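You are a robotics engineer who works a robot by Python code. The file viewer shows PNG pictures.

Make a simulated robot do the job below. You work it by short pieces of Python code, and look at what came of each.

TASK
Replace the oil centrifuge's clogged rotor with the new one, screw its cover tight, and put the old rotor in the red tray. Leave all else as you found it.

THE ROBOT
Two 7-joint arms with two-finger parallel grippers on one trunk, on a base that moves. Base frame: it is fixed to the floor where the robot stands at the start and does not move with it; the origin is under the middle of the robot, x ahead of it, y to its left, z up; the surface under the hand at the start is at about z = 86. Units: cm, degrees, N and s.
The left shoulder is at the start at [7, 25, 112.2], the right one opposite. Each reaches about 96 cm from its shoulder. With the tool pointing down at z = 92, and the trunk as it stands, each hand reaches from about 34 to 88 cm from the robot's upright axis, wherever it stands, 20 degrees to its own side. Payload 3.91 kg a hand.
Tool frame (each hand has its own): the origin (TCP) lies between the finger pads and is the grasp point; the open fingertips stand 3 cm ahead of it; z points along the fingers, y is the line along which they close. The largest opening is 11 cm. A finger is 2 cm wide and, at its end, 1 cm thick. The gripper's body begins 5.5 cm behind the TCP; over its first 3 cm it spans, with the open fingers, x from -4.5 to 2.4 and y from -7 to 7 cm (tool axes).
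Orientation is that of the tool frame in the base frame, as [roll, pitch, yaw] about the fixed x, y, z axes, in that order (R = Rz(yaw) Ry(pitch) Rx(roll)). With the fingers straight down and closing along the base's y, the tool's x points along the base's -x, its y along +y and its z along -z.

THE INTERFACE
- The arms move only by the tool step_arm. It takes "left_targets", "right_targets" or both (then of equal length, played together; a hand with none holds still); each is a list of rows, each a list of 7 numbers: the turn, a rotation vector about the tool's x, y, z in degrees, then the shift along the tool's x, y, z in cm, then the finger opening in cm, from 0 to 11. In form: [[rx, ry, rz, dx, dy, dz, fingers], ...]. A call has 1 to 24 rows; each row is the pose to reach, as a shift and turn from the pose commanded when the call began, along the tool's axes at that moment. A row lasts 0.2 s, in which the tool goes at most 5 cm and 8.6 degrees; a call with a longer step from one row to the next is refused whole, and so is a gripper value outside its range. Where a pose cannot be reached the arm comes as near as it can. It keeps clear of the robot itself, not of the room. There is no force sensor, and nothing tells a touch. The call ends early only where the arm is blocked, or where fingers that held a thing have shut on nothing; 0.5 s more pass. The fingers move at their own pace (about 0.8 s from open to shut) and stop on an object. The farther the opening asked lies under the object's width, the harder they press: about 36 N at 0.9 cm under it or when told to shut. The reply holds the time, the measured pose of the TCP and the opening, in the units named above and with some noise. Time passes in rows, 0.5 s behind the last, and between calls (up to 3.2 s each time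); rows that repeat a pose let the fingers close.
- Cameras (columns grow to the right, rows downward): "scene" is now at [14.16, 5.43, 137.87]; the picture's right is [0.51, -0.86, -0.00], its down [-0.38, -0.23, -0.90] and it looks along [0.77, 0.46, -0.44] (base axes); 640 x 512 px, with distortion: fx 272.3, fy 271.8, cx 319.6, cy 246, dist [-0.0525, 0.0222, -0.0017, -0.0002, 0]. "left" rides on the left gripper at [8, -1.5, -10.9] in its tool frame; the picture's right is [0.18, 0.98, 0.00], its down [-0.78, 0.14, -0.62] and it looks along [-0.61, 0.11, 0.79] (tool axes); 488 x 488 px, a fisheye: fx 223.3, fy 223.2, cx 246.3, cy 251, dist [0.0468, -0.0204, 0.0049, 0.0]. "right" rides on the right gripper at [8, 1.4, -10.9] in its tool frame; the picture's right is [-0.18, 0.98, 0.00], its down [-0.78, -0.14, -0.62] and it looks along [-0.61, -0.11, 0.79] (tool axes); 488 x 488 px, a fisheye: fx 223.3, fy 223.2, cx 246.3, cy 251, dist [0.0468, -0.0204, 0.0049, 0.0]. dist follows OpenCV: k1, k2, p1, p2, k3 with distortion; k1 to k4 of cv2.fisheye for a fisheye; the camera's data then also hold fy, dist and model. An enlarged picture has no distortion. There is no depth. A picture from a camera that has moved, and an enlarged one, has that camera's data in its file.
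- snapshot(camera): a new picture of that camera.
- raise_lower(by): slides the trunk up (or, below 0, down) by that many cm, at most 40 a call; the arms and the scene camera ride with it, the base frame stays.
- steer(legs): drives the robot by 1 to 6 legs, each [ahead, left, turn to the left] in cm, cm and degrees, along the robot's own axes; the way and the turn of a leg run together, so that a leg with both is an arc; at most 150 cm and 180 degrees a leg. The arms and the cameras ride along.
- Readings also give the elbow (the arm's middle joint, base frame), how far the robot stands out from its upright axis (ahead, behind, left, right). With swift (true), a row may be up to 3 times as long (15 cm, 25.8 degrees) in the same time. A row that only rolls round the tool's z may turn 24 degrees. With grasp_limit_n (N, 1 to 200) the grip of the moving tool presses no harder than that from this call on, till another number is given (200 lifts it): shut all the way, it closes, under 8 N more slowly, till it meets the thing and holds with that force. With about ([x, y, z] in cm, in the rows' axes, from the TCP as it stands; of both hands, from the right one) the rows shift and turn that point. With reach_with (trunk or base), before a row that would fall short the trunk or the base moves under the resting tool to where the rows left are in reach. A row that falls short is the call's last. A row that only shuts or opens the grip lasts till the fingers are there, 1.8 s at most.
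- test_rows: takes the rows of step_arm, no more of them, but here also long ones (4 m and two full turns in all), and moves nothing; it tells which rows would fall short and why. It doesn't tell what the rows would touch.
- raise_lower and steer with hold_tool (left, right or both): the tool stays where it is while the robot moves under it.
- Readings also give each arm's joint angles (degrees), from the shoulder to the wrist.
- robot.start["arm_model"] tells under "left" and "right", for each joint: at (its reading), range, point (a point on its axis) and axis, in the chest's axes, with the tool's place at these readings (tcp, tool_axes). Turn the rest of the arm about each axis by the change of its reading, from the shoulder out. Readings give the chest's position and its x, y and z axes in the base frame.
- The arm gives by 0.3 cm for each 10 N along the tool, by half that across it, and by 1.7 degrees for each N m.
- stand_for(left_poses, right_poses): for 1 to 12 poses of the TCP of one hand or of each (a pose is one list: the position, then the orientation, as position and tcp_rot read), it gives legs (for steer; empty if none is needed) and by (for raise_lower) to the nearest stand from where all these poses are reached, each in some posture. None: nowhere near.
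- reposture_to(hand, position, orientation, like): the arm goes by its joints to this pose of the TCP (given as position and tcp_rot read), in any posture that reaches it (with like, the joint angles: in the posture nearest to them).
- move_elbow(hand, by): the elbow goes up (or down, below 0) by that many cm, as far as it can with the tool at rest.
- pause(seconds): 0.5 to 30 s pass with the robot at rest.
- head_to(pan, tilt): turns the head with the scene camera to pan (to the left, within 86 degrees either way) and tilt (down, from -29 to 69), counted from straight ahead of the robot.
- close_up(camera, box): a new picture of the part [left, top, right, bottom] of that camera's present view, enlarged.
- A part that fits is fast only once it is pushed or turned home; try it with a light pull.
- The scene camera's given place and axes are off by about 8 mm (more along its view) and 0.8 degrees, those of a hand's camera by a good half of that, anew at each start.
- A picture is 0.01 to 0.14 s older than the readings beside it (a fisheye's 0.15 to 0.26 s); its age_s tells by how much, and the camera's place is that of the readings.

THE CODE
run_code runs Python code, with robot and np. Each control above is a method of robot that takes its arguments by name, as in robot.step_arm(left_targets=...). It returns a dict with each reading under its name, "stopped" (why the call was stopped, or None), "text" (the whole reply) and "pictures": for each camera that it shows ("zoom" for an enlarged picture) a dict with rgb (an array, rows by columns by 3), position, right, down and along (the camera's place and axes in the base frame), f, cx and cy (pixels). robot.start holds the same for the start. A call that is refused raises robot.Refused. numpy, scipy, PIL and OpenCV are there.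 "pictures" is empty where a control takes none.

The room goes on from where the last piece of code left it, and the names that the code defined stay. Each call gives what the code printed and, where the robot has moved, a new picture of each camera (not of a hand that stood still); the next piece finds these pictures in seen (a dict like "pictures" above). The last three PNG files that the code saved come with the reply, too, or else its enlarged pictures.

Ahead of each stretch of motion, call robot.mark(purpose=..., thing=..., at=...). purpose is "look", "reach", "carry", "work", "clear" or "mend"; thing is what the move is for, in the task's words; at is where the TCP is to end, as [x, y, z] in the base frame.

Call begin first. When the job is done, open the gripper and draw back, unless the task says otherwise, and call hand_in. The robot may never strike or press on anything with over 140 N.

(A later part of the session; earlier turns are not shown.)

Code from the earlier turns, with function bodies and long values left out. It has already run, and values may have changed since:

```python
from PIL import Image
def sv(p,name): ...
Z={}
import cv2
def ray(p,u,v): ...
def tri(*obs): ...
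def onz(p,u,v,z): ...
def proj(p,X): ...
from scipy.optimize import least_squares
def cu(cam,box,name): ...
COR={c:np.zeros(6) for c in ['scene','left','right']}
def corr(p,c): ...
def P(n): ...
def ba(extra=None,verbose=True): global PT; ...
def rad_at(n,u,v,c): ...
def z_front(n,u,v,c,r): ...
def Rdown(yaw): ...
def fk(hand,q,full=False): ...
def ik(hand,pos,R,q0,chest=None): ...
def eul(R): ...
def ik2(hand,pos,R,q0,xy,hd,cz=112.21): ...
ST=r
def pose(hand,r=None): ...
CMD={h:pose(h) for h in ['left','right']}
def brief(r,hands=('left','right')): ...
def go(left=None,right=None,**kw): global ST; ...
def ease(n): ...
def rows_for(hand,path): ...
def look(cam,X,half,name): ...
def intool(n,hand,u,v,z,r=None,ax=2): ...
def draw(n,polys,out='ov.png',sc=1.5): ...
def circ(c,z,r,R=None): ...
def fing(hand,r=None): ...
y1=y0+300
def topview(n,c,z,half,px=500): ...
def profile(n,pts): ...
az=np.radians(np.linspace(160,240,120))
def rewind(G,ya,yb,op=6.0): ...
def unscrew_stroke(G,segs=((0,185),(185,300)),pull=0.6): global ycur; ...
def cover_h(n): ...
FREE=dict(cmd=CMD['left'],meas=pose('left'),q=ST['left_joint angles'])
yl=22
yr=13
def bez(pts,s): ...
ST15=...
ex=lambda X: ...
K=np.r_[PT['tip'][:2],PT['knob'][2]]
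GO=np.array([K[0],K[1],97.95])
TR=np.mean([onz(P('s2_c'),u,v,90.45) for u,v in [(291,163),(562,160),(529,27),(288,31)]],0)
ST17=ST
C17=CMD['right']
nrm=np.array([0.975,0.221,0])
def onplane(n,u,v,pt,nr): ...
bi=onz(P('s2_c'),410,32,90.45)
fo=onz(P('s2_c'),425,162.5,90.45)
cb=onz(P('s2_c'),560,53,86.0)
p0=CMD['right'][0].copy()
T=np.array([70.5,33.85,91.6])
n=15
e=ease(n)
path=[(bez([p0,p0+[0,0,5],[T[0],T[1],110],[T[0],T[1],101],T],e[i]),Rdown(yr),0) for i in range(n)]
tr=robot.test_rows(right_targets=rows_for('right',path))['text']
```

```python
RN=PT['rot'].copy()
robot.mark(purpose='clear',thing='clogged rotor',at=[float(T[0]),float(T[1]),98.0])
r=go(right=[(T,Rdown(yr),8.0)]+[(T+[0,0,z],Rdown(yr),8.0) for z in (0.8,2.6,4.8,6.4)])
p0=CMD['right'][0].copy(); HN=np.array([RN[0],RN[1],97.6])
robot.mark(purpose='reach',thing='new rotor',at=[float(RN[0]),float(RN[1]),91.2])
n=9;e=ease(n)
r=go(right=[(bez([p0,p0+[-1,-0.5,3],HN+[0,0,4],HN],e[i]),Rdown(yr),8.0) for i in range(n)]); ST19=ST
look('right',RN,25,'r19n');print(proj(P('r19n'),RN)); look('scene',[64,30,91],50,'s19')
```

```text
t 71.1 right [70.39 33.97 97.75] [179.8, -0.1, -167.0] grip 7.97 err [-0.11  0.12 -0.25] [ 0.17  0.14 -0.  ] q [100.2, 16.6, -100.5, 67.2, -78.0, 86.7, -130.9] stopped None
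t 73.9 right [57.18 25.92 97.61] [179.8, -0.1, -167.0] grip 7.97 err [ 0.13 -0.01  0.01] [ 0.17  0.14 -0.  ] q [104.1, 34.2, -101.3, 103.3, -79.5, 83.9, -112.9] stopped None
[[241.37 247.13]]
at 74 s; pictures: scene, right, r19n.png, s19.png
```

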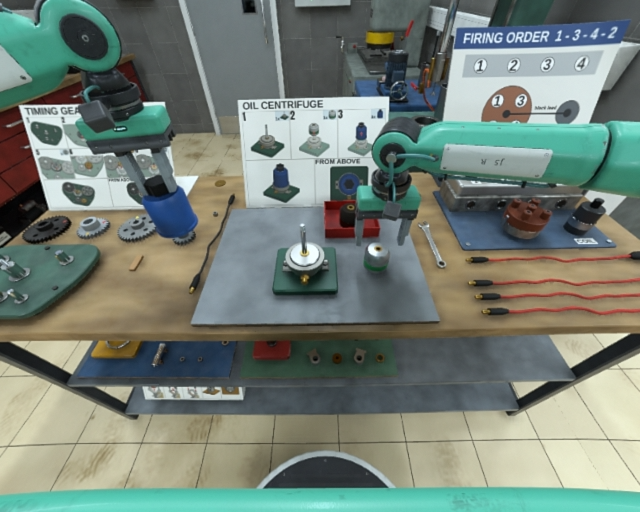

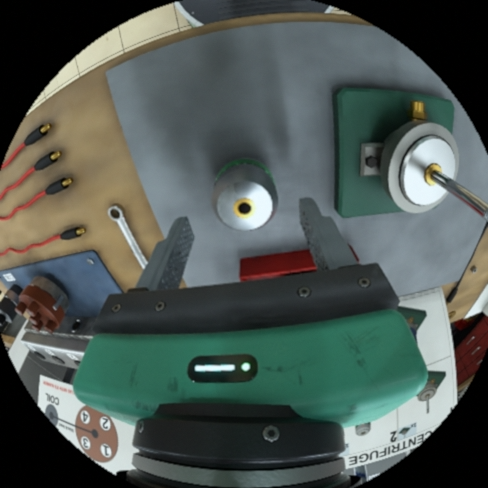

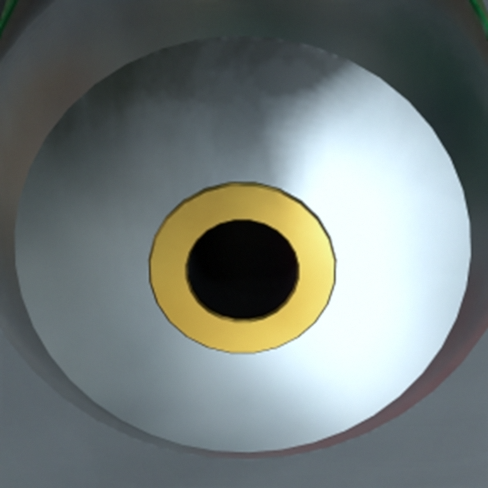

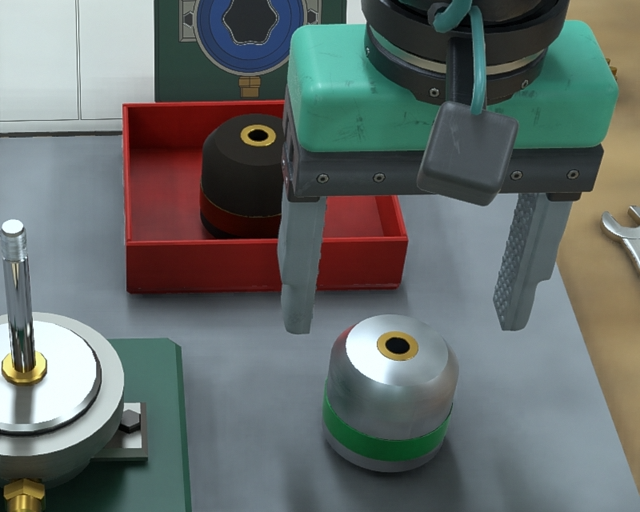

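```python
def bush_pts(n):
    im=np.asarray(Z[n]['rgb']).astype(float); m=((im[...,0]-im[...,2]>35)&(im[...,0]>70)).astype('uint8')
    m=cv2.morphologyEx(m,cv2.MORPH_CLOSE,np.ones((5,5),'uint8'))
    cs,h=cv2.findContours(m,cv2.RETR_CCOMP,cv2.CHAIN_APPROX_NONE); cs=sorted(cs,key=cv2.contourArea,reverse=True)
    return cs[0][:,0].astype(float),cs[1][:,0].astype(float)
def cfit(X):
    A=np.c_[2*X[:,:2],np.ones(len(X))]; s=np.linalg.lstsq(A,(X[:,:2]**2).sum(1),rcond=None)[0]; return s[:2],np.sqrt(s[2]+s[:2]@s[:2])
def bush(n,st,z):
    return [cfit(np.array([intool(n,'right',u,v,z,st) for u,v in c[::4]])) for c in bush_pts(n)]
np.set_printoptions(precision=3,suppress=True)
print('old in hand',bush('r17t',ST17,-1.4))
for z in (4.8,5.02,5.3): print('new',z,bush('r19n',ST19,z))
print('old before grip',intool('r15t','right',217,211,106.66-99.34,ST15), np.linalg.norm(intool('r15t','right',133,211,7.32,ST15)-intool('r15t','right',301,211,7.32,ST15))/2)
print(tri((P('r19n'),242.5,270),(P('s19'),397.5,345.5)), onz(P('s19'),397.5,345.5,92.59))
```

```text
old in hand [(array([-0.146,  0.012]), np.float64(0.8978184426907401)), (array([-0.134,  0.015]), np.float64(0.5265408366031062))]
new 4.8 [(array([-0.016,  0.008]), np.float64(0.8739946730610096)), (array([-0.017,  0.008]), np.float64(0.5269165559931547))]
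new 5.02 [(array([-0.126, -0.013]), np.float64(0.8863134885605414)), (array([-0.126, -0.014]), np.float64(0.534343360797576))]
new 5.3 [(array([-0.265, -0.041]), np.float64(0.901991981014492)), (array([-0.265, -0.041]), np.float64(0.5437956578213861))]
old before grip [-0.148  0.028  7.32 ] 0.8862514307986864
(array([57.542, 25.934, 92.07 ]), [0.03, 0.03]) [57.005 25.932 92.59 ]
at 74 s; pictures: none, as the robot has not moved
```

```python
p0=CMD['right'][0].copy(); GN=p0+Rdown(yr).apply([-0.045,-0.035,6.55])
e=ease(6)
r=go(right=[(p0+(GN-p0)*e[i],Rdown(yr),8-0.8*(i+1)/6) for i in range(6)]+[(GN,Rdown(yr),0)]); ST20=ST
cu('right',[215,215,285,285],'r20t'); look('scene',GN,35,'s20')
for z in (-1.6,-1.4,-1.2): print('new',z,bush('r20t',ST20,z))
```

```text
t 76.4 right [57.07 26.04 90.9 ] [179.9, 0.1, -167.0] grip 5.57 err [-0.035  0.13  -0.15 ] [ 0.12  -0.075  0.   ] q [99.2, 33.6, -104.8, 103.6, -85.0, 78.5, -111.8] stopped None
new -1.6 [(array([-0.053,  0.034]), np.float64(0.7841372024602872)), (array([-0.09 ,  0.158]), np.float64(0.4087417218000653))]
new -1.4 [(array([-0.218, -0.   ]), np.float64(0.8012802763879727)), (array([-0.257,  0.124]), np.float64(0.4206232898572256))]
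new -1.2 [(array([-0.384, -0.035]), np.float64(0.8184233503156586)), (array([-0.426,  0.063]), np.float64(0.45826758249154936))]
at 76 s; pictures: scene, right, r20t.png, s20.png
```

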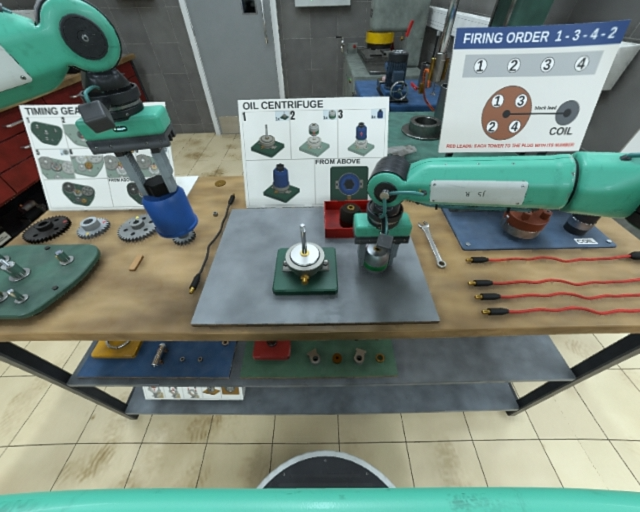

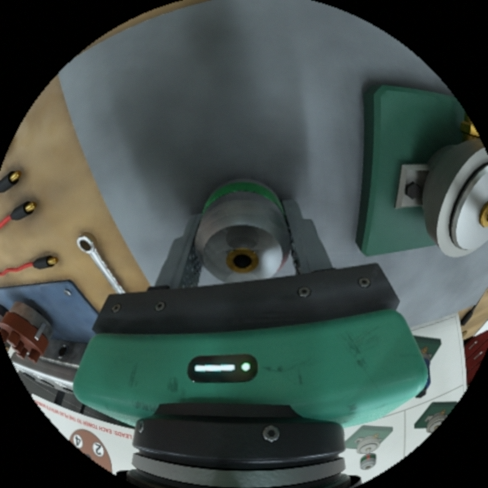

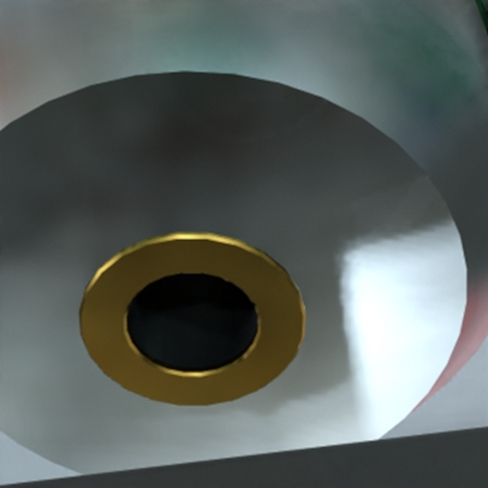

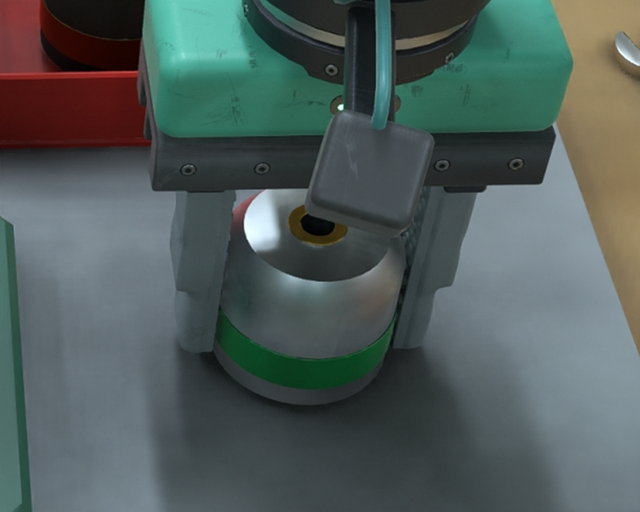

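```python
def edgefit(n,st,z,c,r0,dr=0.12,hand='right',amin=0,amax=360):
    pl,Rl=pose(hand,st); c=np.array(c,float)
    for it in range(4):
        a=np.radians(np.linspace(amin,amax,180)); rs=np.linspace(r0-dr,r0+dr,61)
        X=np.stack([c[0]+rs[None]*np.cos(a)[:,None],c[1]+rs[None]*np.sin(a)[:,None],np.full((len(a),len(rs)),z)],-1)
        W=Rl.apply(X.reshape(-1,3))+pl; uv=proj(P(n),W).reshape(len(a),len(rs),2); H_,W_=Z[n]['rgb'].shape[:2]
        ok=((uv>2)&(uv<[W_-3,H_-3])).all((1,2))
        im=cv2.GaussianBlur(profile(n,W.reshape(len(a),len(rs),3)),(7,1),0); g=np.linalg.norm(np.gradient(im,axis=1),axis=2)
        j=g[:,3:-3].argmax(1)+3; pts=X[np.arange(len(a)),j][ok]
        for k in range(4):
            c,r0=cfit(pts); d=np.abs(np.linalg.norm(pts[:,:2]-c,axis=1)-r0); pts=pts[d<max(0.012,2*np.median(d))]
    return c,round(float(r0),4),len(pts)
print('old',edgefit('r17t',ST17,-1.4,[-0.146,0.012],0.9),edgefit('r17t',ST17,-1.3,[-0.23,0],2.2))
for z in (-1.6,-1.5,-1.4):
    print('new',z,edgefit('r20t',ST20,z,[-0.3-(z+1.4)*0.83,0],0.9),edgefit('r20t',ST20,z+.1,[-0.38-(z+1.4)*0.83,0],2.2))
p0=CMD['right'][0].copy(); HV=C17[0]+[0,0,-0.1]
n=16;e=ease(n)
path=[(bez([p0,p0+[0,0,13],[p0[0],p0[1],113],HV+[0,0,5],HV],e[i]),Rdown(yr),0) for i in range(n)]
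print(np.array([np.r_[p[0],np.linalg.norm(p[0][:2]-K[:2])] for p in path]))
```

```text
old (array([-0.137,  0.013]), 0.9001, 180) (array([-0.03 ,  0.041]), 2.1632, 77)
new -1.6 (array([-0.128,  0.033]), 0.8624, 131) (array([-0.006,  0.065]), 2.1283, 94)
new -1.5 (array([-0.212,  0.015]), 0.8715, 134) (array([-0.087,  0.048]), 2.1515, 91)
new -1.4 (array([-0.296, -0.003]), 0.881, 134) (array([-0.174,  0.028]), 2.18, 76)
[[ 57.105  25.911  91.631  16.257]
 [ 57.104  25.915  93.238  16.252]
 [ 57.089  25.955  95.623  16.21 ]
 [ 57.032  26.117  98.493  16.038]
 [ 56.88   26.542 101.525  15.587]
 [ 56.577  27.39  104.398  14.686]
 [ 56.082  28.774 106.832  13.216]
 [ 55.396  30.695 108.625  11.177]
 [ 54.57   33.008 109.679   8.721]
 [ 53.699  35.443 110.01    6.134]
 [ 52.902  37.674 109.739   3.766]
 [ 52.28   39.417 109.058   1.914]
 [ 51.882  40.53  108.194   0.732]
 [ 51.693  41.06  107.368   0.17 ]
 [ 51.64   41.208 106.772   0.012]
 [ 51.635  41.22  106.55    0.   ]]
at 76 s; pictures: none, as the robot has not moved
```

```python
HV=C17[0]+Rdown(yr).apply([0.09,-0.04,0.2])
path=[(bez([p0,p0+[0,0,12],[p0[0],p0[1],111],HV+[0,0,4],HV],e[i]),Rdown(yr),0) for i in range(n)]
robot.mark(purpose='carry',thing='new rotor',at=[float(HV[0]),float(HV[1]),97.85])
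r=go(right=path); ST21=ST
cu('right',[215,215,285,285],'r21t');cu('right',[160,110,330,280],'r21'); look('scene',[K[0],K[1],101],45,'s21');look('left',[K[0],K[1],100],25,'l21')
print(ST17['right_position'],ST17['right_tcp_rot'],ST17['right_joint angles'])
```

```text
t 79.9 right [ 51.66  41.27 106.22] [179.9, 0.1, -167.0] grip 5.57 err [ 0.103  0.109 -0.23 ] [ 0.12  -0.075  0.   ] q [110.9, 13.1, -96.1, 91.6, -70.0, 88.1, -103.2] stopped None
[51.61, 41.28, 106.6] [179.8, -0.1, -166.9] [110.6, 13.0, -95.5, 91.1, -70.1, 88.7, -103.4]
at 80 s; pictures: scene, right, r21.png, s21.png, l21.png
```

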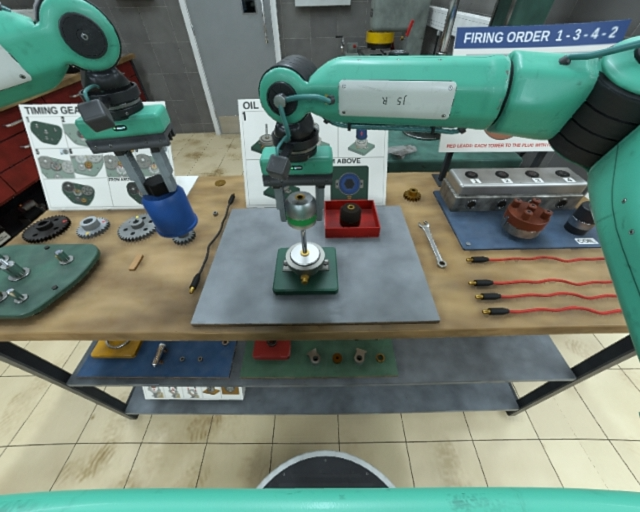

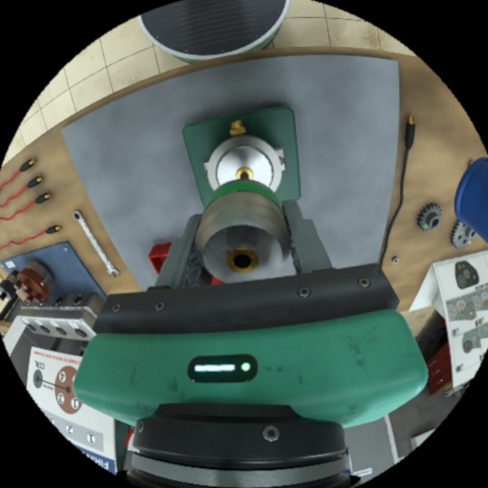

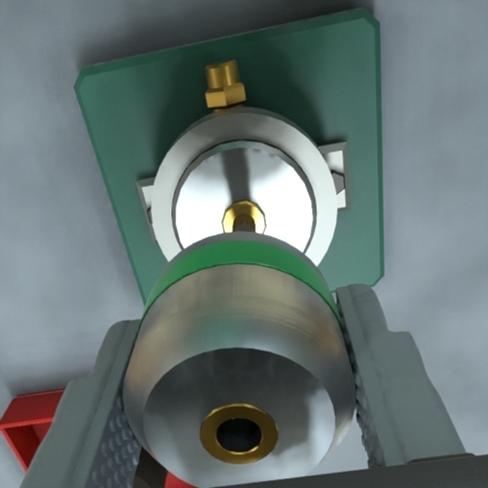

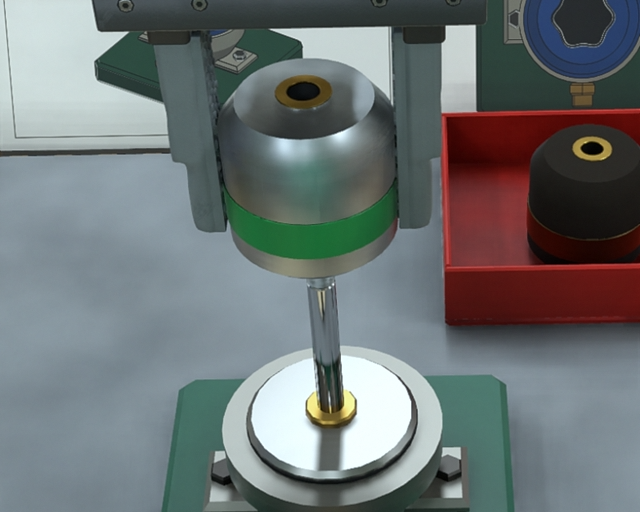

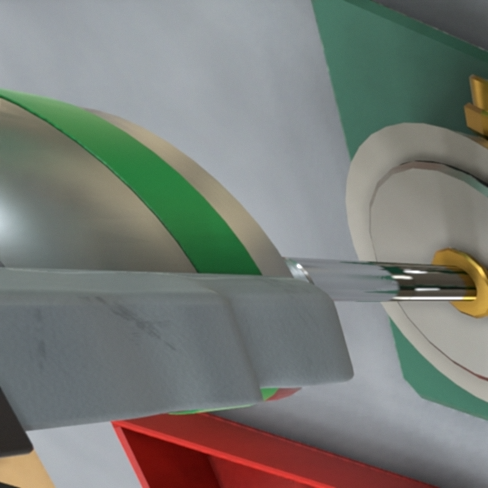

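```python
def edgepts(n,c,r0,amin,amax,dz=0.25):
    a=np.radians(np.linspace(amin,amax,50)); zs=np.linspace(c[2]-dz,c[2]+dz,61)
    W=np.stack(np.broadcast_arrays(c[0]+r0*np.cos(a)[:,None],c[1]+r0*np.sin(a)[:,None],zs[None]),-1)
    im=cv2.GaussianBlur(profile(n,W),(9,1),0); g=np.linalg.norm(np.gradient(im,axis=1),axis=2); j=g[:,3:-3].argmax(1)+3
    return proj(P(n),W[np.arange(len(a)),j])
def fit3(views,c,r0):
    c=np.array(c,float)
    for it in range(3):
        E=[(n,edgepts(n,c,r0,a0,a1)) for n,a0,a1 in views]
        f=lambda x:np.array([np.linalg.norm(onz(P(n),u,v,x[2])[:2]-x[:2])-r0 for n,uv in E for u,v in uv])
        s=least_squares(f,c,loss='soft_l1',f_scale=0.02); c=s.x
    return c,np.abs(s.fun).mean()
zb=z_front('s21',310,258,K,2.85);print(zb,z_front('s17',310,255,K,2.85))
a=fit3([('s17',135,260),('l17',130,185)],[K[0],K[1],zb+.12],2.85);print('old',a)
b=fit3([('s21',135,260),('l21',130,185)],[K[0],K[1],zb],2.85);print('new',b)
zz=z_front('s21',335,512,K,4.18)
draw('l21',[circ(b[0],b[0][2],2.85),[[K[0],K[1],93.6],[K[0],K[1],101.4]],circ(K,93.63,0.9)],'ov1.png')
draw('l17',[circ(a[0],a[0][2],2.85),[[K[0],K[1],93.6],[K[0],K[1],101.4]],circ(K,93.63,0.9)],'ov2.png')
draw('s21',[circ(b[0],b[0][2],2.85),[[K[0],K[1],93.6],[K[0],K[1],101.4]],circ(K,93.63,0.9)],'ov3.png')
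```

```text
103.4102865787161 103.6210631939412
old (array([ 51.491,  41.296, 103.667]), np.float64(0.015343477930129046))
new (array([ 51.483,  41.097, 103.602]), np.float64(0.052118846253643394))
at 80 s; pictures: ov1.png, ov2.png, ov3.png
```

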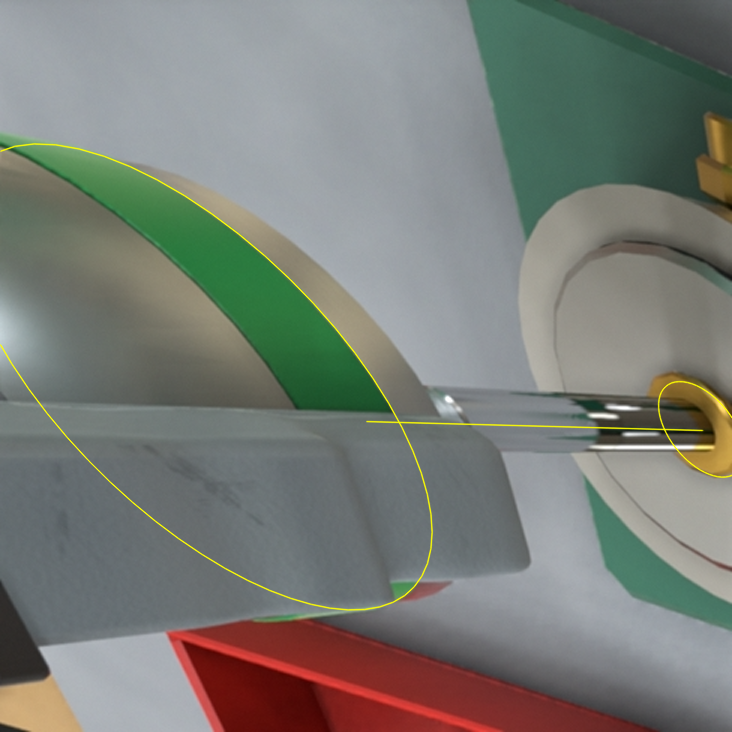

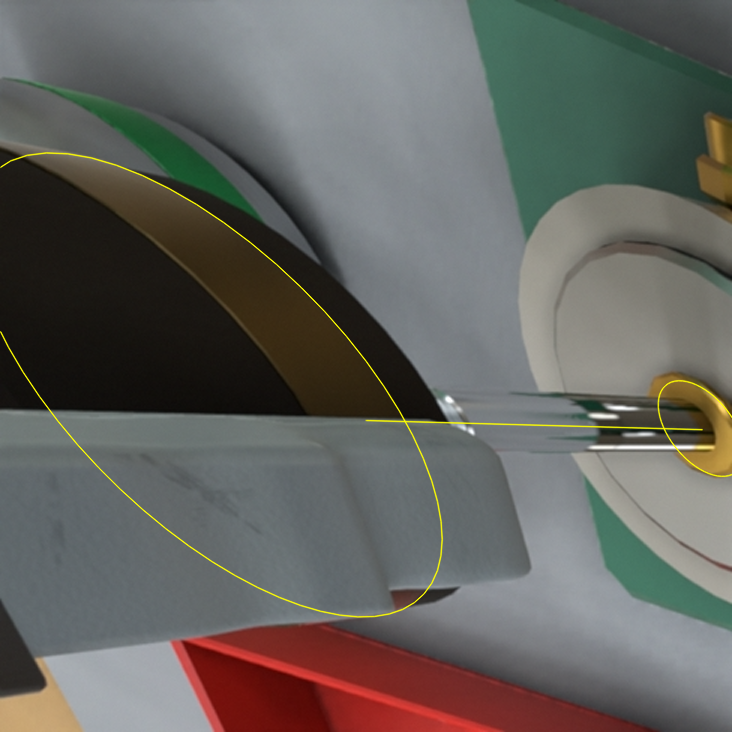

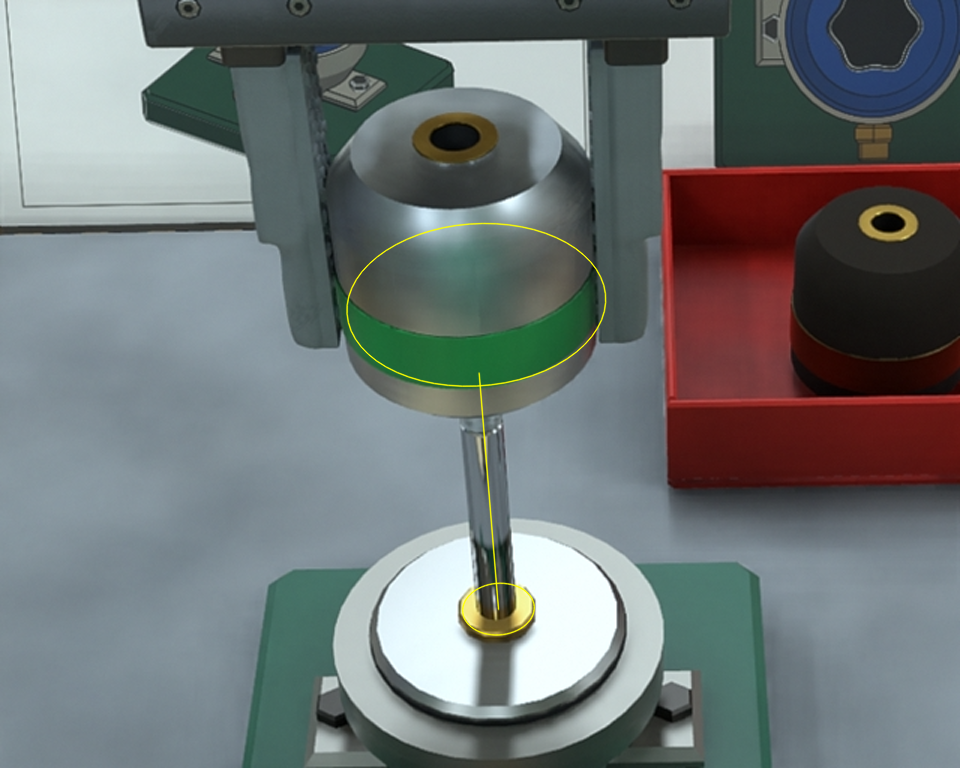

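```python
look('left',[K[0],K[1],103],30,'l21b')
def sil(n,z,r0,dr=0.3):
    o=P(n)['position']; d=K[:2]-o[:2]; D=np.linalg.norm(d); d/=D; l=np.array([-d[1],d[0]]); out=[]
    for s in (1,-1):
        rs=np.linspace(r0-dr,r0+dr,121); zz=np.linspace(z[0],z[1],15)
        W=np.stack(np.broadcast_arrays(K[0]+s*l[0]*rs[None],K[1]+s*l[1]*rs[None],zz[:,None]),-1)
        im=cv2.GaussianBlur(profile(n,W).mean(0)[None],(9,1),0)[0]; g=np.linalg.norm(np.gradient(im,axis=0),axis=1); out.append(s*rs[g.argmax()])
    return l,np.array(out),round(np.mean(out),3)
def sideview(n,z0=93,z1=109,h=4.5,s=50):
    o=P(n)['position']; d=K[:2]-o[:2]; d/=np.linalg.norm(d); l=np.array([-d[1],d[0]])
    rs=np.linspace(h,-h,int(2*h*s)+1); zz=np.linspace(z1,z0,int((z1-z0)*s)+1)
    im=np.clip(profile(n,np.stack(np.broadcast_arrays(K[0]+l[0]*rs[None],K[1]+l[1]*rs[None],zz[:,None]),-1)),0,255).astype('uint8')
    for x in (-2.85,-.5,.5,2.85): im[::6,int(round((h-x)*s))]=[255,255,0]
    return im
print('left spindle',sil('l21',(96,97.5),0.5),'band',sil('l21b',(103.9,104.5),2.87))
print('scene spindle',sil('s21',(97,99),0.5),'band',sil('s21',(102.8,103.3),2.8,0.2),'body',sil('s21',(106.3,106.8),2.8,0.15))
Image.fromarray(np.concatenate([sideview('l21b'),sideview('s21')],1)).save('sv.png')
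```

```text
left spindle (array([0.856, 0.517]), array([ 0.305, -0.57 ]), np.float64(-0.132)) band (array([0.856, 0.517]), array([ 2.705, -3.05 ]), np.float64(-0.172))
scene spindle (array([-0.312,  0.95 ]), array([ 0.535, -0.46 ]), np.float64(0.038)) band (array([-0.312,  0.95 ]), array([ 2.987, -2.773]), np.float64(0.107)) body (array([-0.312,  0.95 ]), array([ 2.91 , -2.767]), np.float64(0.071))
at 80 s; pictures: l21b.png, sv.png
```

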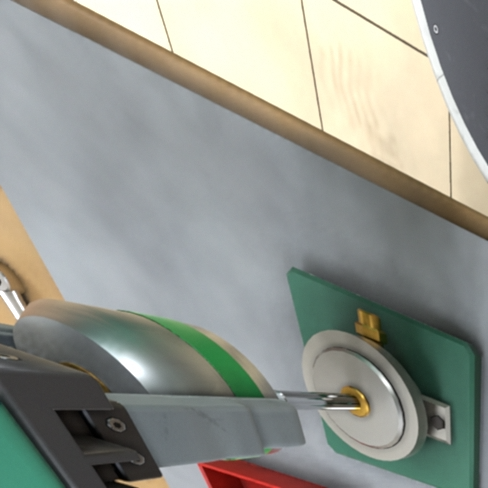

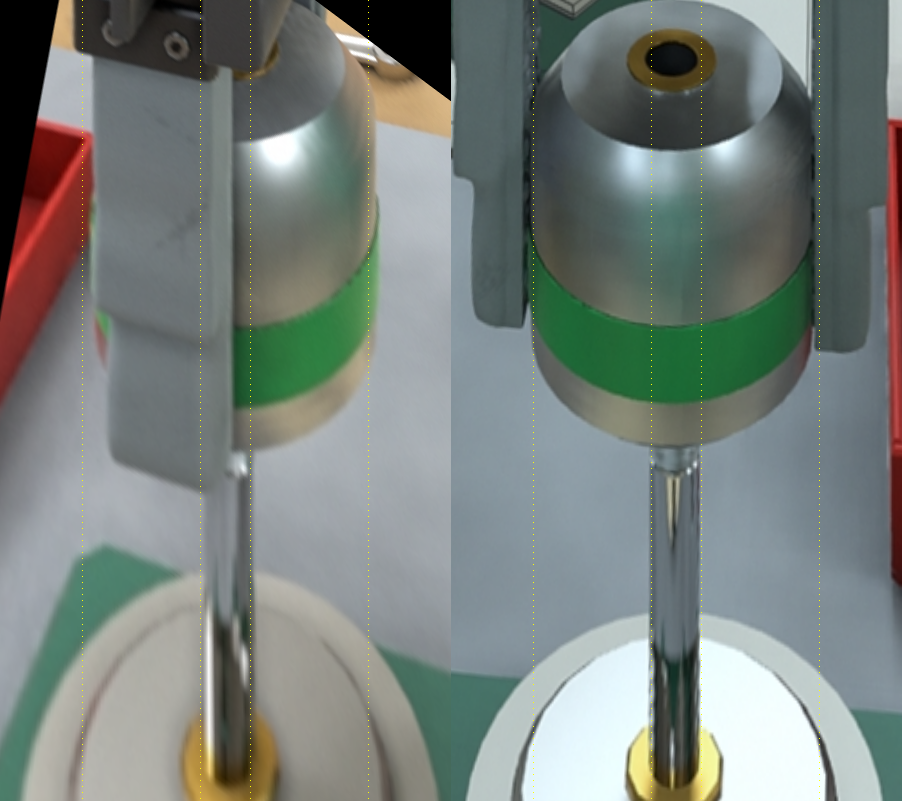

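```python
p0=CMD['right'][0].copy(); z21=ST21['right_position'][2]
r=go(right=[(p0+[0.13,0,-dz],Rdown(yr),0) for dz in (0.15,0.4,0.7,1.05,1.45)])
drop=z21-r['right_position'][2]; cu('right',[215,215,285,285],'r22t')
slip=np.abs(np.asarray(Z['r22t']['rgb']).astype(float)[200:430,60:330]-np.asarray(Z['r21t']['rgb'])[200:430,60:330]).mean()
b0=bush_pts('r21t')[0].mean(0); b1=bush_pts('r22t')[0].mean(0); print('drop',drop,'slip',slip,b0,b1)
if drop>1.2 and np.linalg.norm(b1-b0)<15 and not r['stopped']:
    p1=CMD['right'][0].copy(); dz=r['right_position'][2]-(99.34-1.58)+0.1
    r=go(right=[(p1+[0,0,-dz*e_],Rdown(yr),0) for e_ in ease(11)])
cu('right',[215,215,285,285],'r23t');look('scene',[K[0],K[1],98],40,'s23')
```

```text
t 81.4 right [ 51.7   41.27 104.89] [180.0, 0.2, -167.1] grip 5.57 err [ 0.013  0.109 -0.11 ] [ 0.045 -0.195 -0.1  ] q [109.8, 13.1, -96.8, 92.1, -71.2, 87.1, -102.9] stopped None
drop 1.3299999999999983 slip 3.915475040257649 [197.341 315.69 ] [195.299 313.978]
t 83.8 right [51.58 41.12 97.75] [179.9, 0.2, -167.0] grip 5.57 err [-0.107 -0.041 -0.02 ] [ 0.142 -0.172  0.   ] q [104.4, 13.1, -100.5, 94.3, -76.8, 81.8, -101.3] stopped None
at 84 s; pictures: scene, right, r22t.png, r23t.png, s23.png
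```

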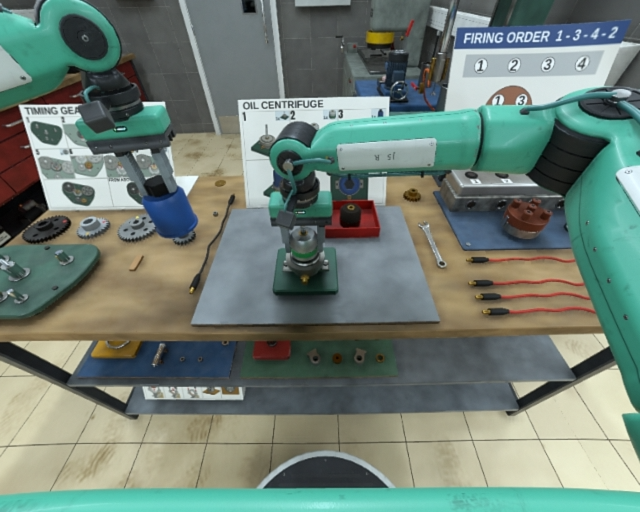

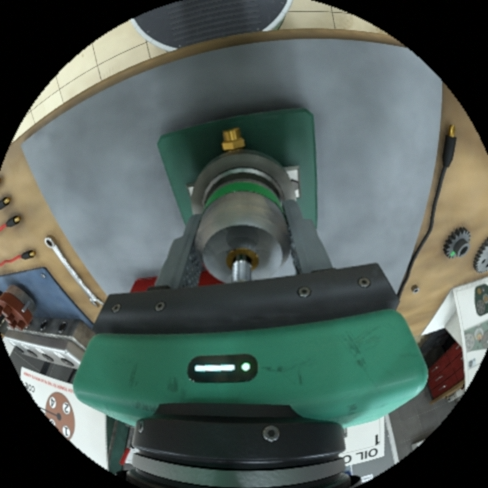

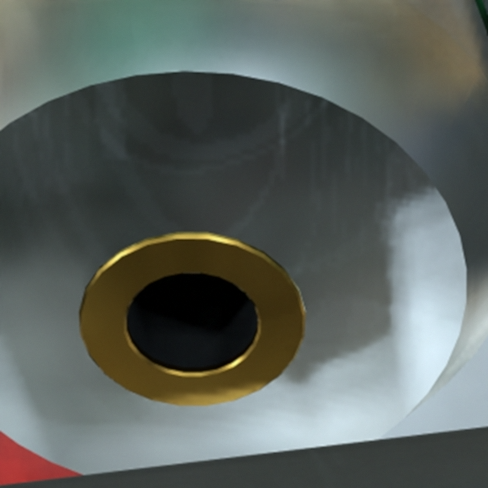

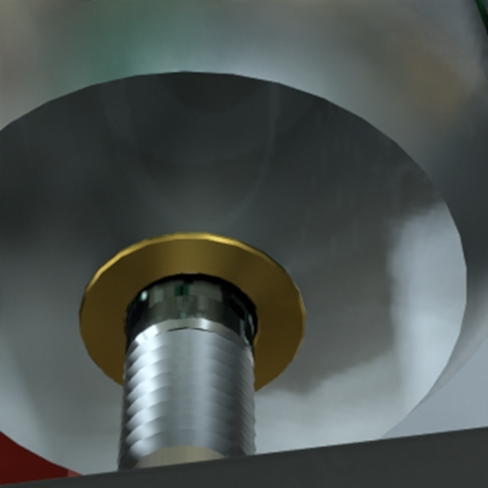

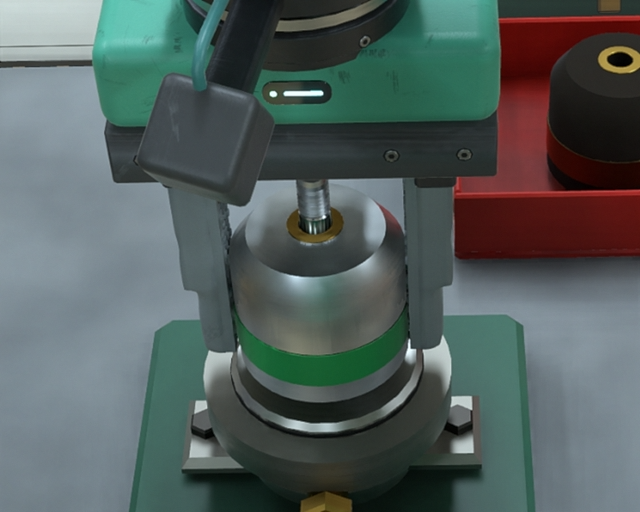

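```python
cu('left',[175,130,320,275],'l24')
a=np.asarray(Z['l13']['rgb']).astype(float);b=np.asarray(Z['l24']['rgb']).astype(float)
Image.fromarray(np.concatenate([b,(a+b)/2],1).astype('uint8')).save('cmp.png')
p0=CMD['right'][0].copy(); RP=np.array([56.5,13,114.])
robot.mark(purpose='clear',thing='new rotor',at=RP.tolist())
n=17;e=ease(n)
rp=[(p0,Rdown(yr),8.2)]+[(bez([p0,p0+[0,0,7],p0+[0,0,13],p0+[0,0,17],RP+[0,8,0],RP],e[i]),Rdown(yr+12*e[i]**3),8.2) for i in range(n)]
print(np.array([p[0] for p in rp]))
r=go(right=rp)
look('scene',[K[0],K[1],100],40,'s24')
```

```text
[[ 51.687  41.161  97.77 ]
 [ 51.687  41.161  98.118]
 [ 51.687  41.16   99.094]
 [ 51.688  41.156 100.581]
 [ 51.695  41.126 102.445]
 [ 51.725  40.998 104.533]
 [ 51.811  40.627 106.682]
 [ 52.001  39.788 108.726]
 [ 52.347  38.236 110.517]
 [ 52.878  35.791 111.947]
 [ 53.576  32.448 112.966]
 [ 54.371  28.431 113.594]
 [ 55.15   24.172 113.907]
 [ 55.794  20.196 114.014]
 [ 56.224  16.955 114.023]
 [ 56.435  14.691 114.008]
 [ 56.495  13.411 114.001]
 [ 56.5    13.    114.   ]]
t 88.0 right [ 56.6   13.   113.82] [179.7, 0.1, -154.9] grip 8.16 err [ 0.1   0.   -0.18] [0.314 0.036 0.1  ] q [116.1, 49.6, -92.2, 104.5, -68.9, 102.3, -135.4] stopped None
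at 88 s; pictures: scene, right, l24.png, cmp.png, s24.png
```

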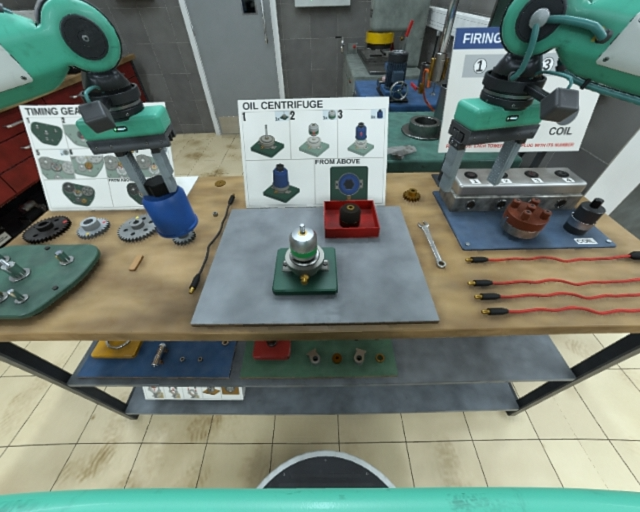

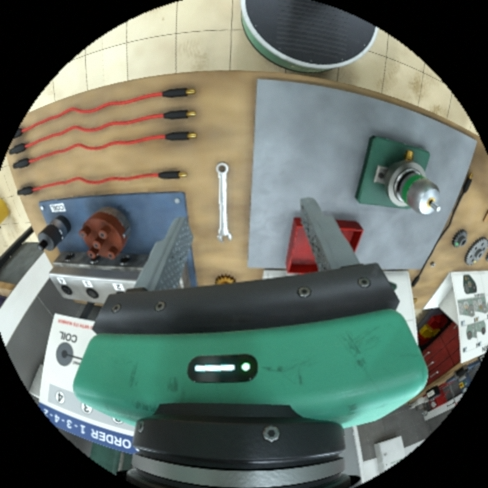

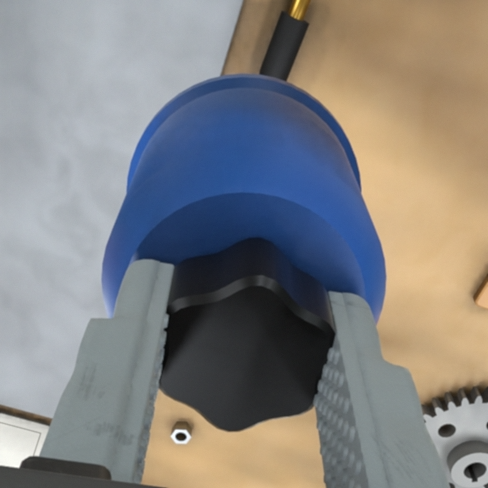

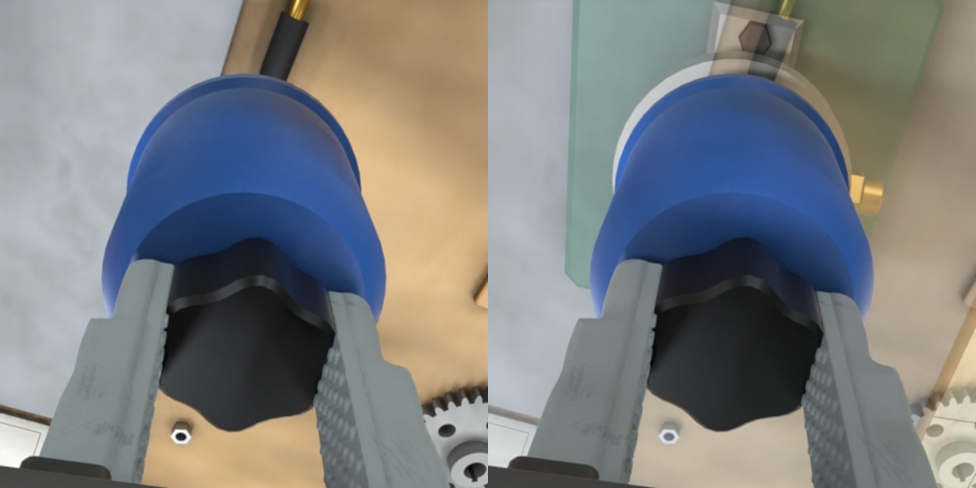

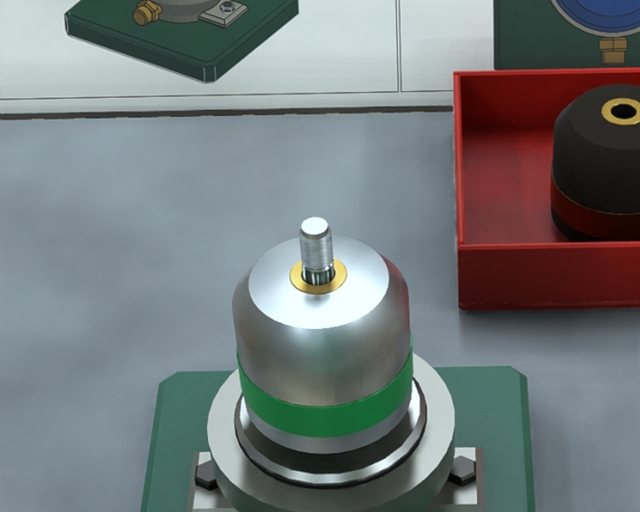

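```python
p0=CMD['left'][0].copy(); F=FREE['cmd'][0].copy(); A=np.array([F[0],F[1],112.6])
n=13; t=np.arange(1,n+1)/n; s=0.85*ease(n)+0.15*t**2
lp=[(bez([p0,p0+[1,-6,2.5],A+[0,0,5.5],A],s[i]),Rdown(yl+(y1-yl)*min(1,(0.6*t[i]+0.4*ease(n)[i])*1.06)),0) for i in range(n)]
lp+=[(np.array([F[0],F[1],z]),Rdown(y1),0) for z in (111.7,110.7,109.6,108.5,107.5,106.7,106.3)]
print(np.array([np.r_[p[0],np.linalg.norm(p[0][:2]-K[:2])] for p in lp]))
tr=robot.test_rows(left_targets=rows_for('left',lp))['text'];print(tr)
if 'every row' in tr:
    robot.mark(purpose='carry',thing="oil centrifuge's cover",at=[float(F[0]),float(F[1]),104.5])
    r=go(left=lp); ST25=ST
    print(FREE['meas'][0],eul(FREE['meas'][1]),FREE['q'])
    cu('left',[175,130,320,275],'l25'); look('scene',K-[0,0,6],50,'s25'); look('right',[K[0],K[1],96],28,'r25')
    Image.fromarray(np.concatenate([sideview(n_,90,106,5) for n_ in ('r25','s25','s13')],1)).save('sv.png')
```

```text
[[ 46.348  65.218 113.114  24.574]
 [ 46.505  64.344 113.432  23.686]
 [ 46.807  62.787 113.911  22.101]
 [ 47.28   60.49  114.487  19.757]
 [ 47.92   57.519 115.07   16.717]
 [ 48.682  54.09  115.553  13.205]
 [ 49.488  50.544 115.825   9.568]
 [ 50.244  47.267 115.8     6.206]
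 [ 50.868  44.597 115.445   3.464]
 [ 51.307  42.733 114.797   1.549]
 [ 51.556  41.683 113.977   0.47 ]
 [ 51.655  41.268 113.17    0.052]
 [ 51.672  41.197 112.6     0.043]
 [ 51.672  41.197 111.7     0.043]
 [ 51.672  41.197 110.7     0.043]
 [ 51.672  41.197 109.6     0.043]
 [ 51.672  41.197 108.5     0.043]
 [ 51.672  41.197 107.5     0.043]
 [ 51.672  41.197 106.7     0.043]
 [ 51.672  41.197 106.3     0.043]]
every row is in reach
t 93.1 left [ 51.78  41.21 106.21] [180.0, -0.4, -77.1] grip 3.49 err [ 0.108  0.013 -0.09 ] [-0.39 -0.09 -0.3 ] q [120.4, 21.1, -108.6, 98.3, 117.3, -79.8, 160.2] stopped None
[ 51.58  41.2  104.99] [179.9, -0.09999999999999377, -76.7] [119.8, 20.9, -109.7, 98.8, 116.6, -78.6, 160.9]
at 93 s; pictures: scene, left, s25.png, r25.png, sv.png
```

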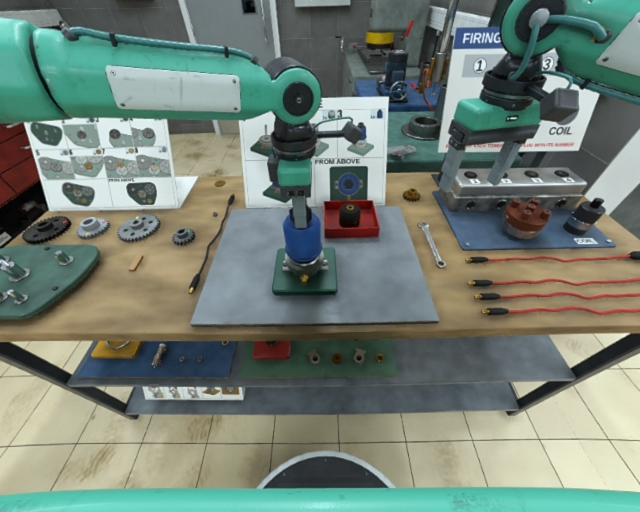

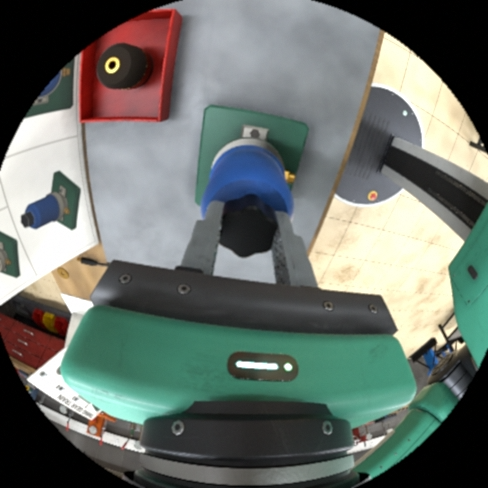

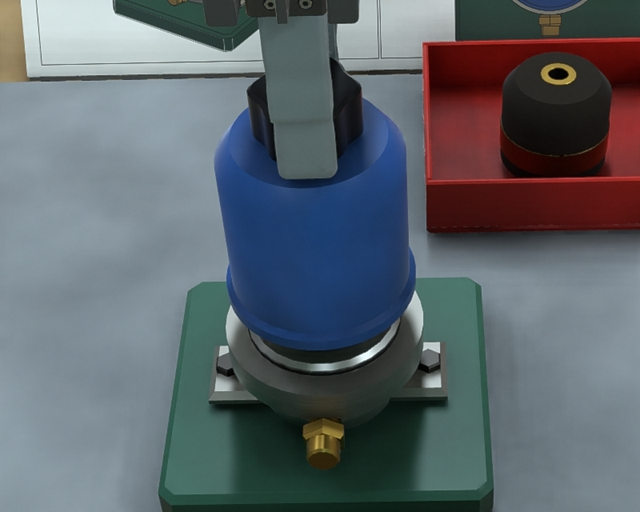

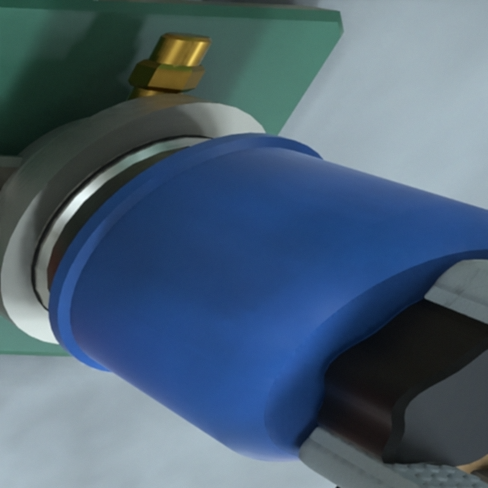

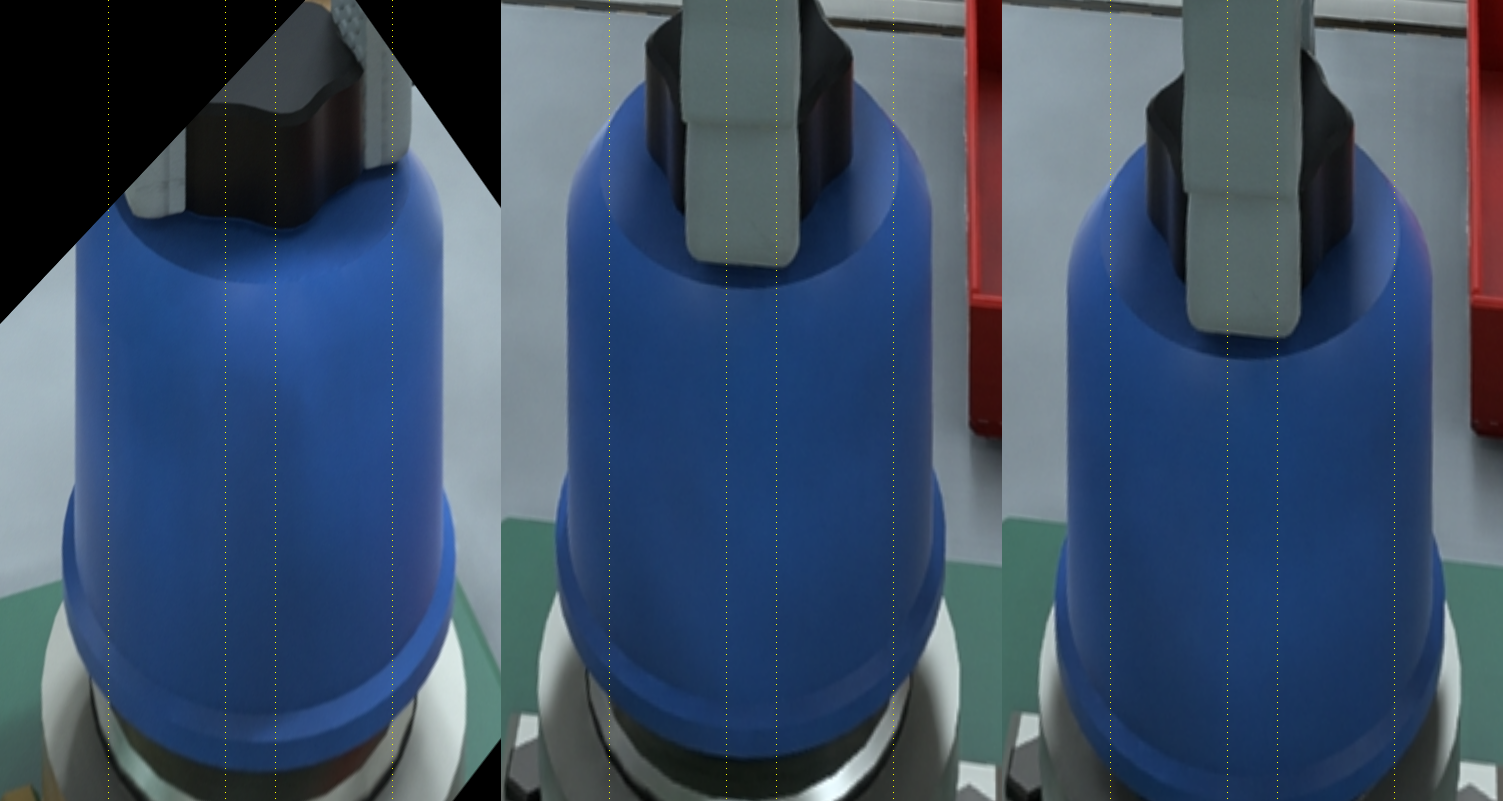

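```python
C=np.array([F[0]-0.1,F[1]-0.01,0])
r=go(left=[(C+[0,0,z],Rdown(y1),0) for z in (106.0,105.5,105.0,104.6,104.35,104.2)])
h=cover_h('s26');print('rise',h)
if h[0]<0.75 and not r['stopped']:
    robot.mark(purpose='work',thing="oil centrifuge's cover",at=(C+[0,0,104.1]).tolist())
    fr=np.cumsum([10,18]+[23.5]*11+[13.5]); fr=fr/fr[-1]
    r=go(left=[(C+[0.05*f,0,104.2-0.1*f],Rdown(y1-300*f),0) for f in fr])
    print('rise',cover_h('s27'))
```

```text
t 94.5 left [ 51.66  41.2  104.42] [180.0, -0.4, -77.1] grip 3.5 err [0.088 0.013 0.22 ] [-0.39 -0.09 -0.3 ] q [119.1, 21.1, -109.3, 99.2, 115.9, -78.4, 161.0] stopped None
rise (np.float64(0.801), np.float64(0.762))
at 95 s; pictures: scene, left, s26.png
```

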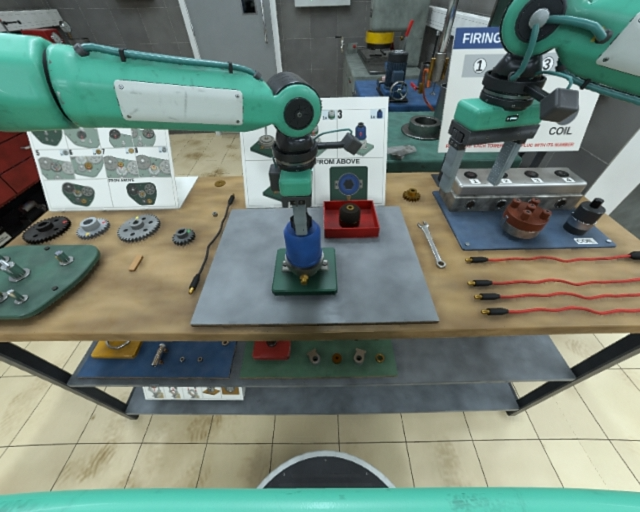

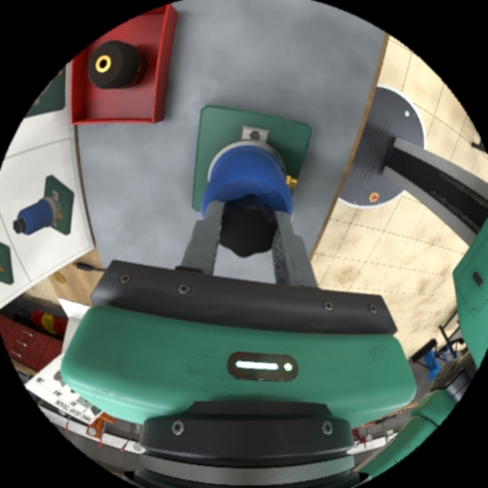

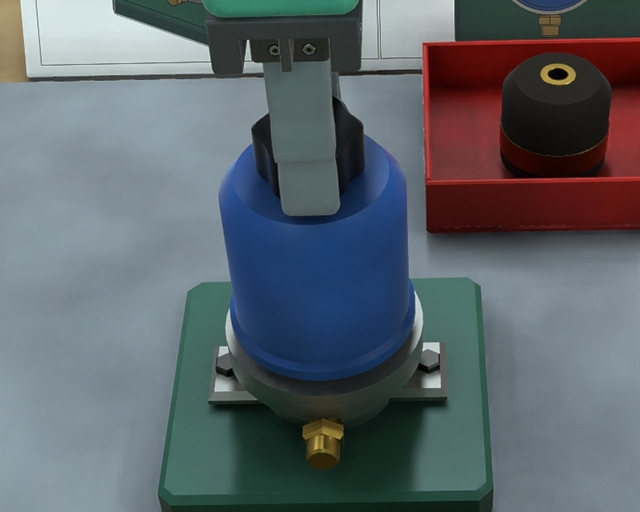

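```python
def rel_h(n):
    zs2=np.linspace(101.9,99.5,240)
    b=profile(n,np.stack(np.broadcast_arrays(K[0]+2.9*np.cos(az)[None],K[1]+2.9*np.sin(az)[None],zs2[:,None]),-1))
    g=np.gradient(cv2.GaussianBlur(b[:,5:40].mean((1,2))[:,None],(1,9),0)[:,0]); top=zs2[np.argmax(g[50:])+50]
    zs=np.linspace(95,91.5,350)
    a=profile(n,np.stack(np.broadcast_arrays(K[0]+3.9*np.cos(az)[None],K[1]+3.9*np.sin(az)[None],zs[:,None]),-1))
    rim=zs[np.argmin(np.gradient((a[...,2]-a[...,0])[:,20:100].mean(1)))]
    A_=sideview('s4',84,89,4,100).astype('float32').mean(2); B_=sideview(n,84,89,4,100).astype('float32').mean(2)
    res=cv2.matchTemplate(cv2.medianBlur(B_,5),cv2.medianBlur(A_,5)[40:-40,40:-40],cv2.TM_CCOEFF_NORMED); iy,ix=np.unravel_index(res.argmax(),res.shape)
    return np.array([top,rim])+(iy-40)/100
H0=rel_h('s4')
for n_ in ['s5','s6','s8','s11','s12','s13','s26']: print(n_,rel_h(n_)-H0)
def cover_h(n): look('scene',K-[0,0,6],50,n); return rel_h(n)-H0
robot.mark(purpose='work',thing="oil centrifuge's cover",at=(C+[0,0,104.1]).tolist())
fr=np.cumsum([10,18]+[23.5]*11+[13.5]); fr=fr/fr[-1]
r=go(left=[(C+[0.05*f,0,104.2-0.1*f],Rdown(y1-300*f),0) for f in fr])
print('rise',cover_h('s27'))
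```

```text
s5 [0.02 0.03]
s6 [0.151 0.13 ]
s8 [0.271 0.251]
s11 [0.412 0.381]
s12 [0.532 0.511]
s13 [1.034 1.043]
s26 [0.633 0.602]
t 97.7 left [ 51.78  41.2  104.53] [-180.0, -0.1, -16.6] grip 3.49 err [0.158 0.013 0.43 ] [-0.029 -0.096  0.2  ] q [99.7, 23.3, -84.9, 99.1, 100.0, -97.2, -132.5] stopped None
rise [0.502 0.481]
at 98 s; pictures: scene, left, s27.png
```

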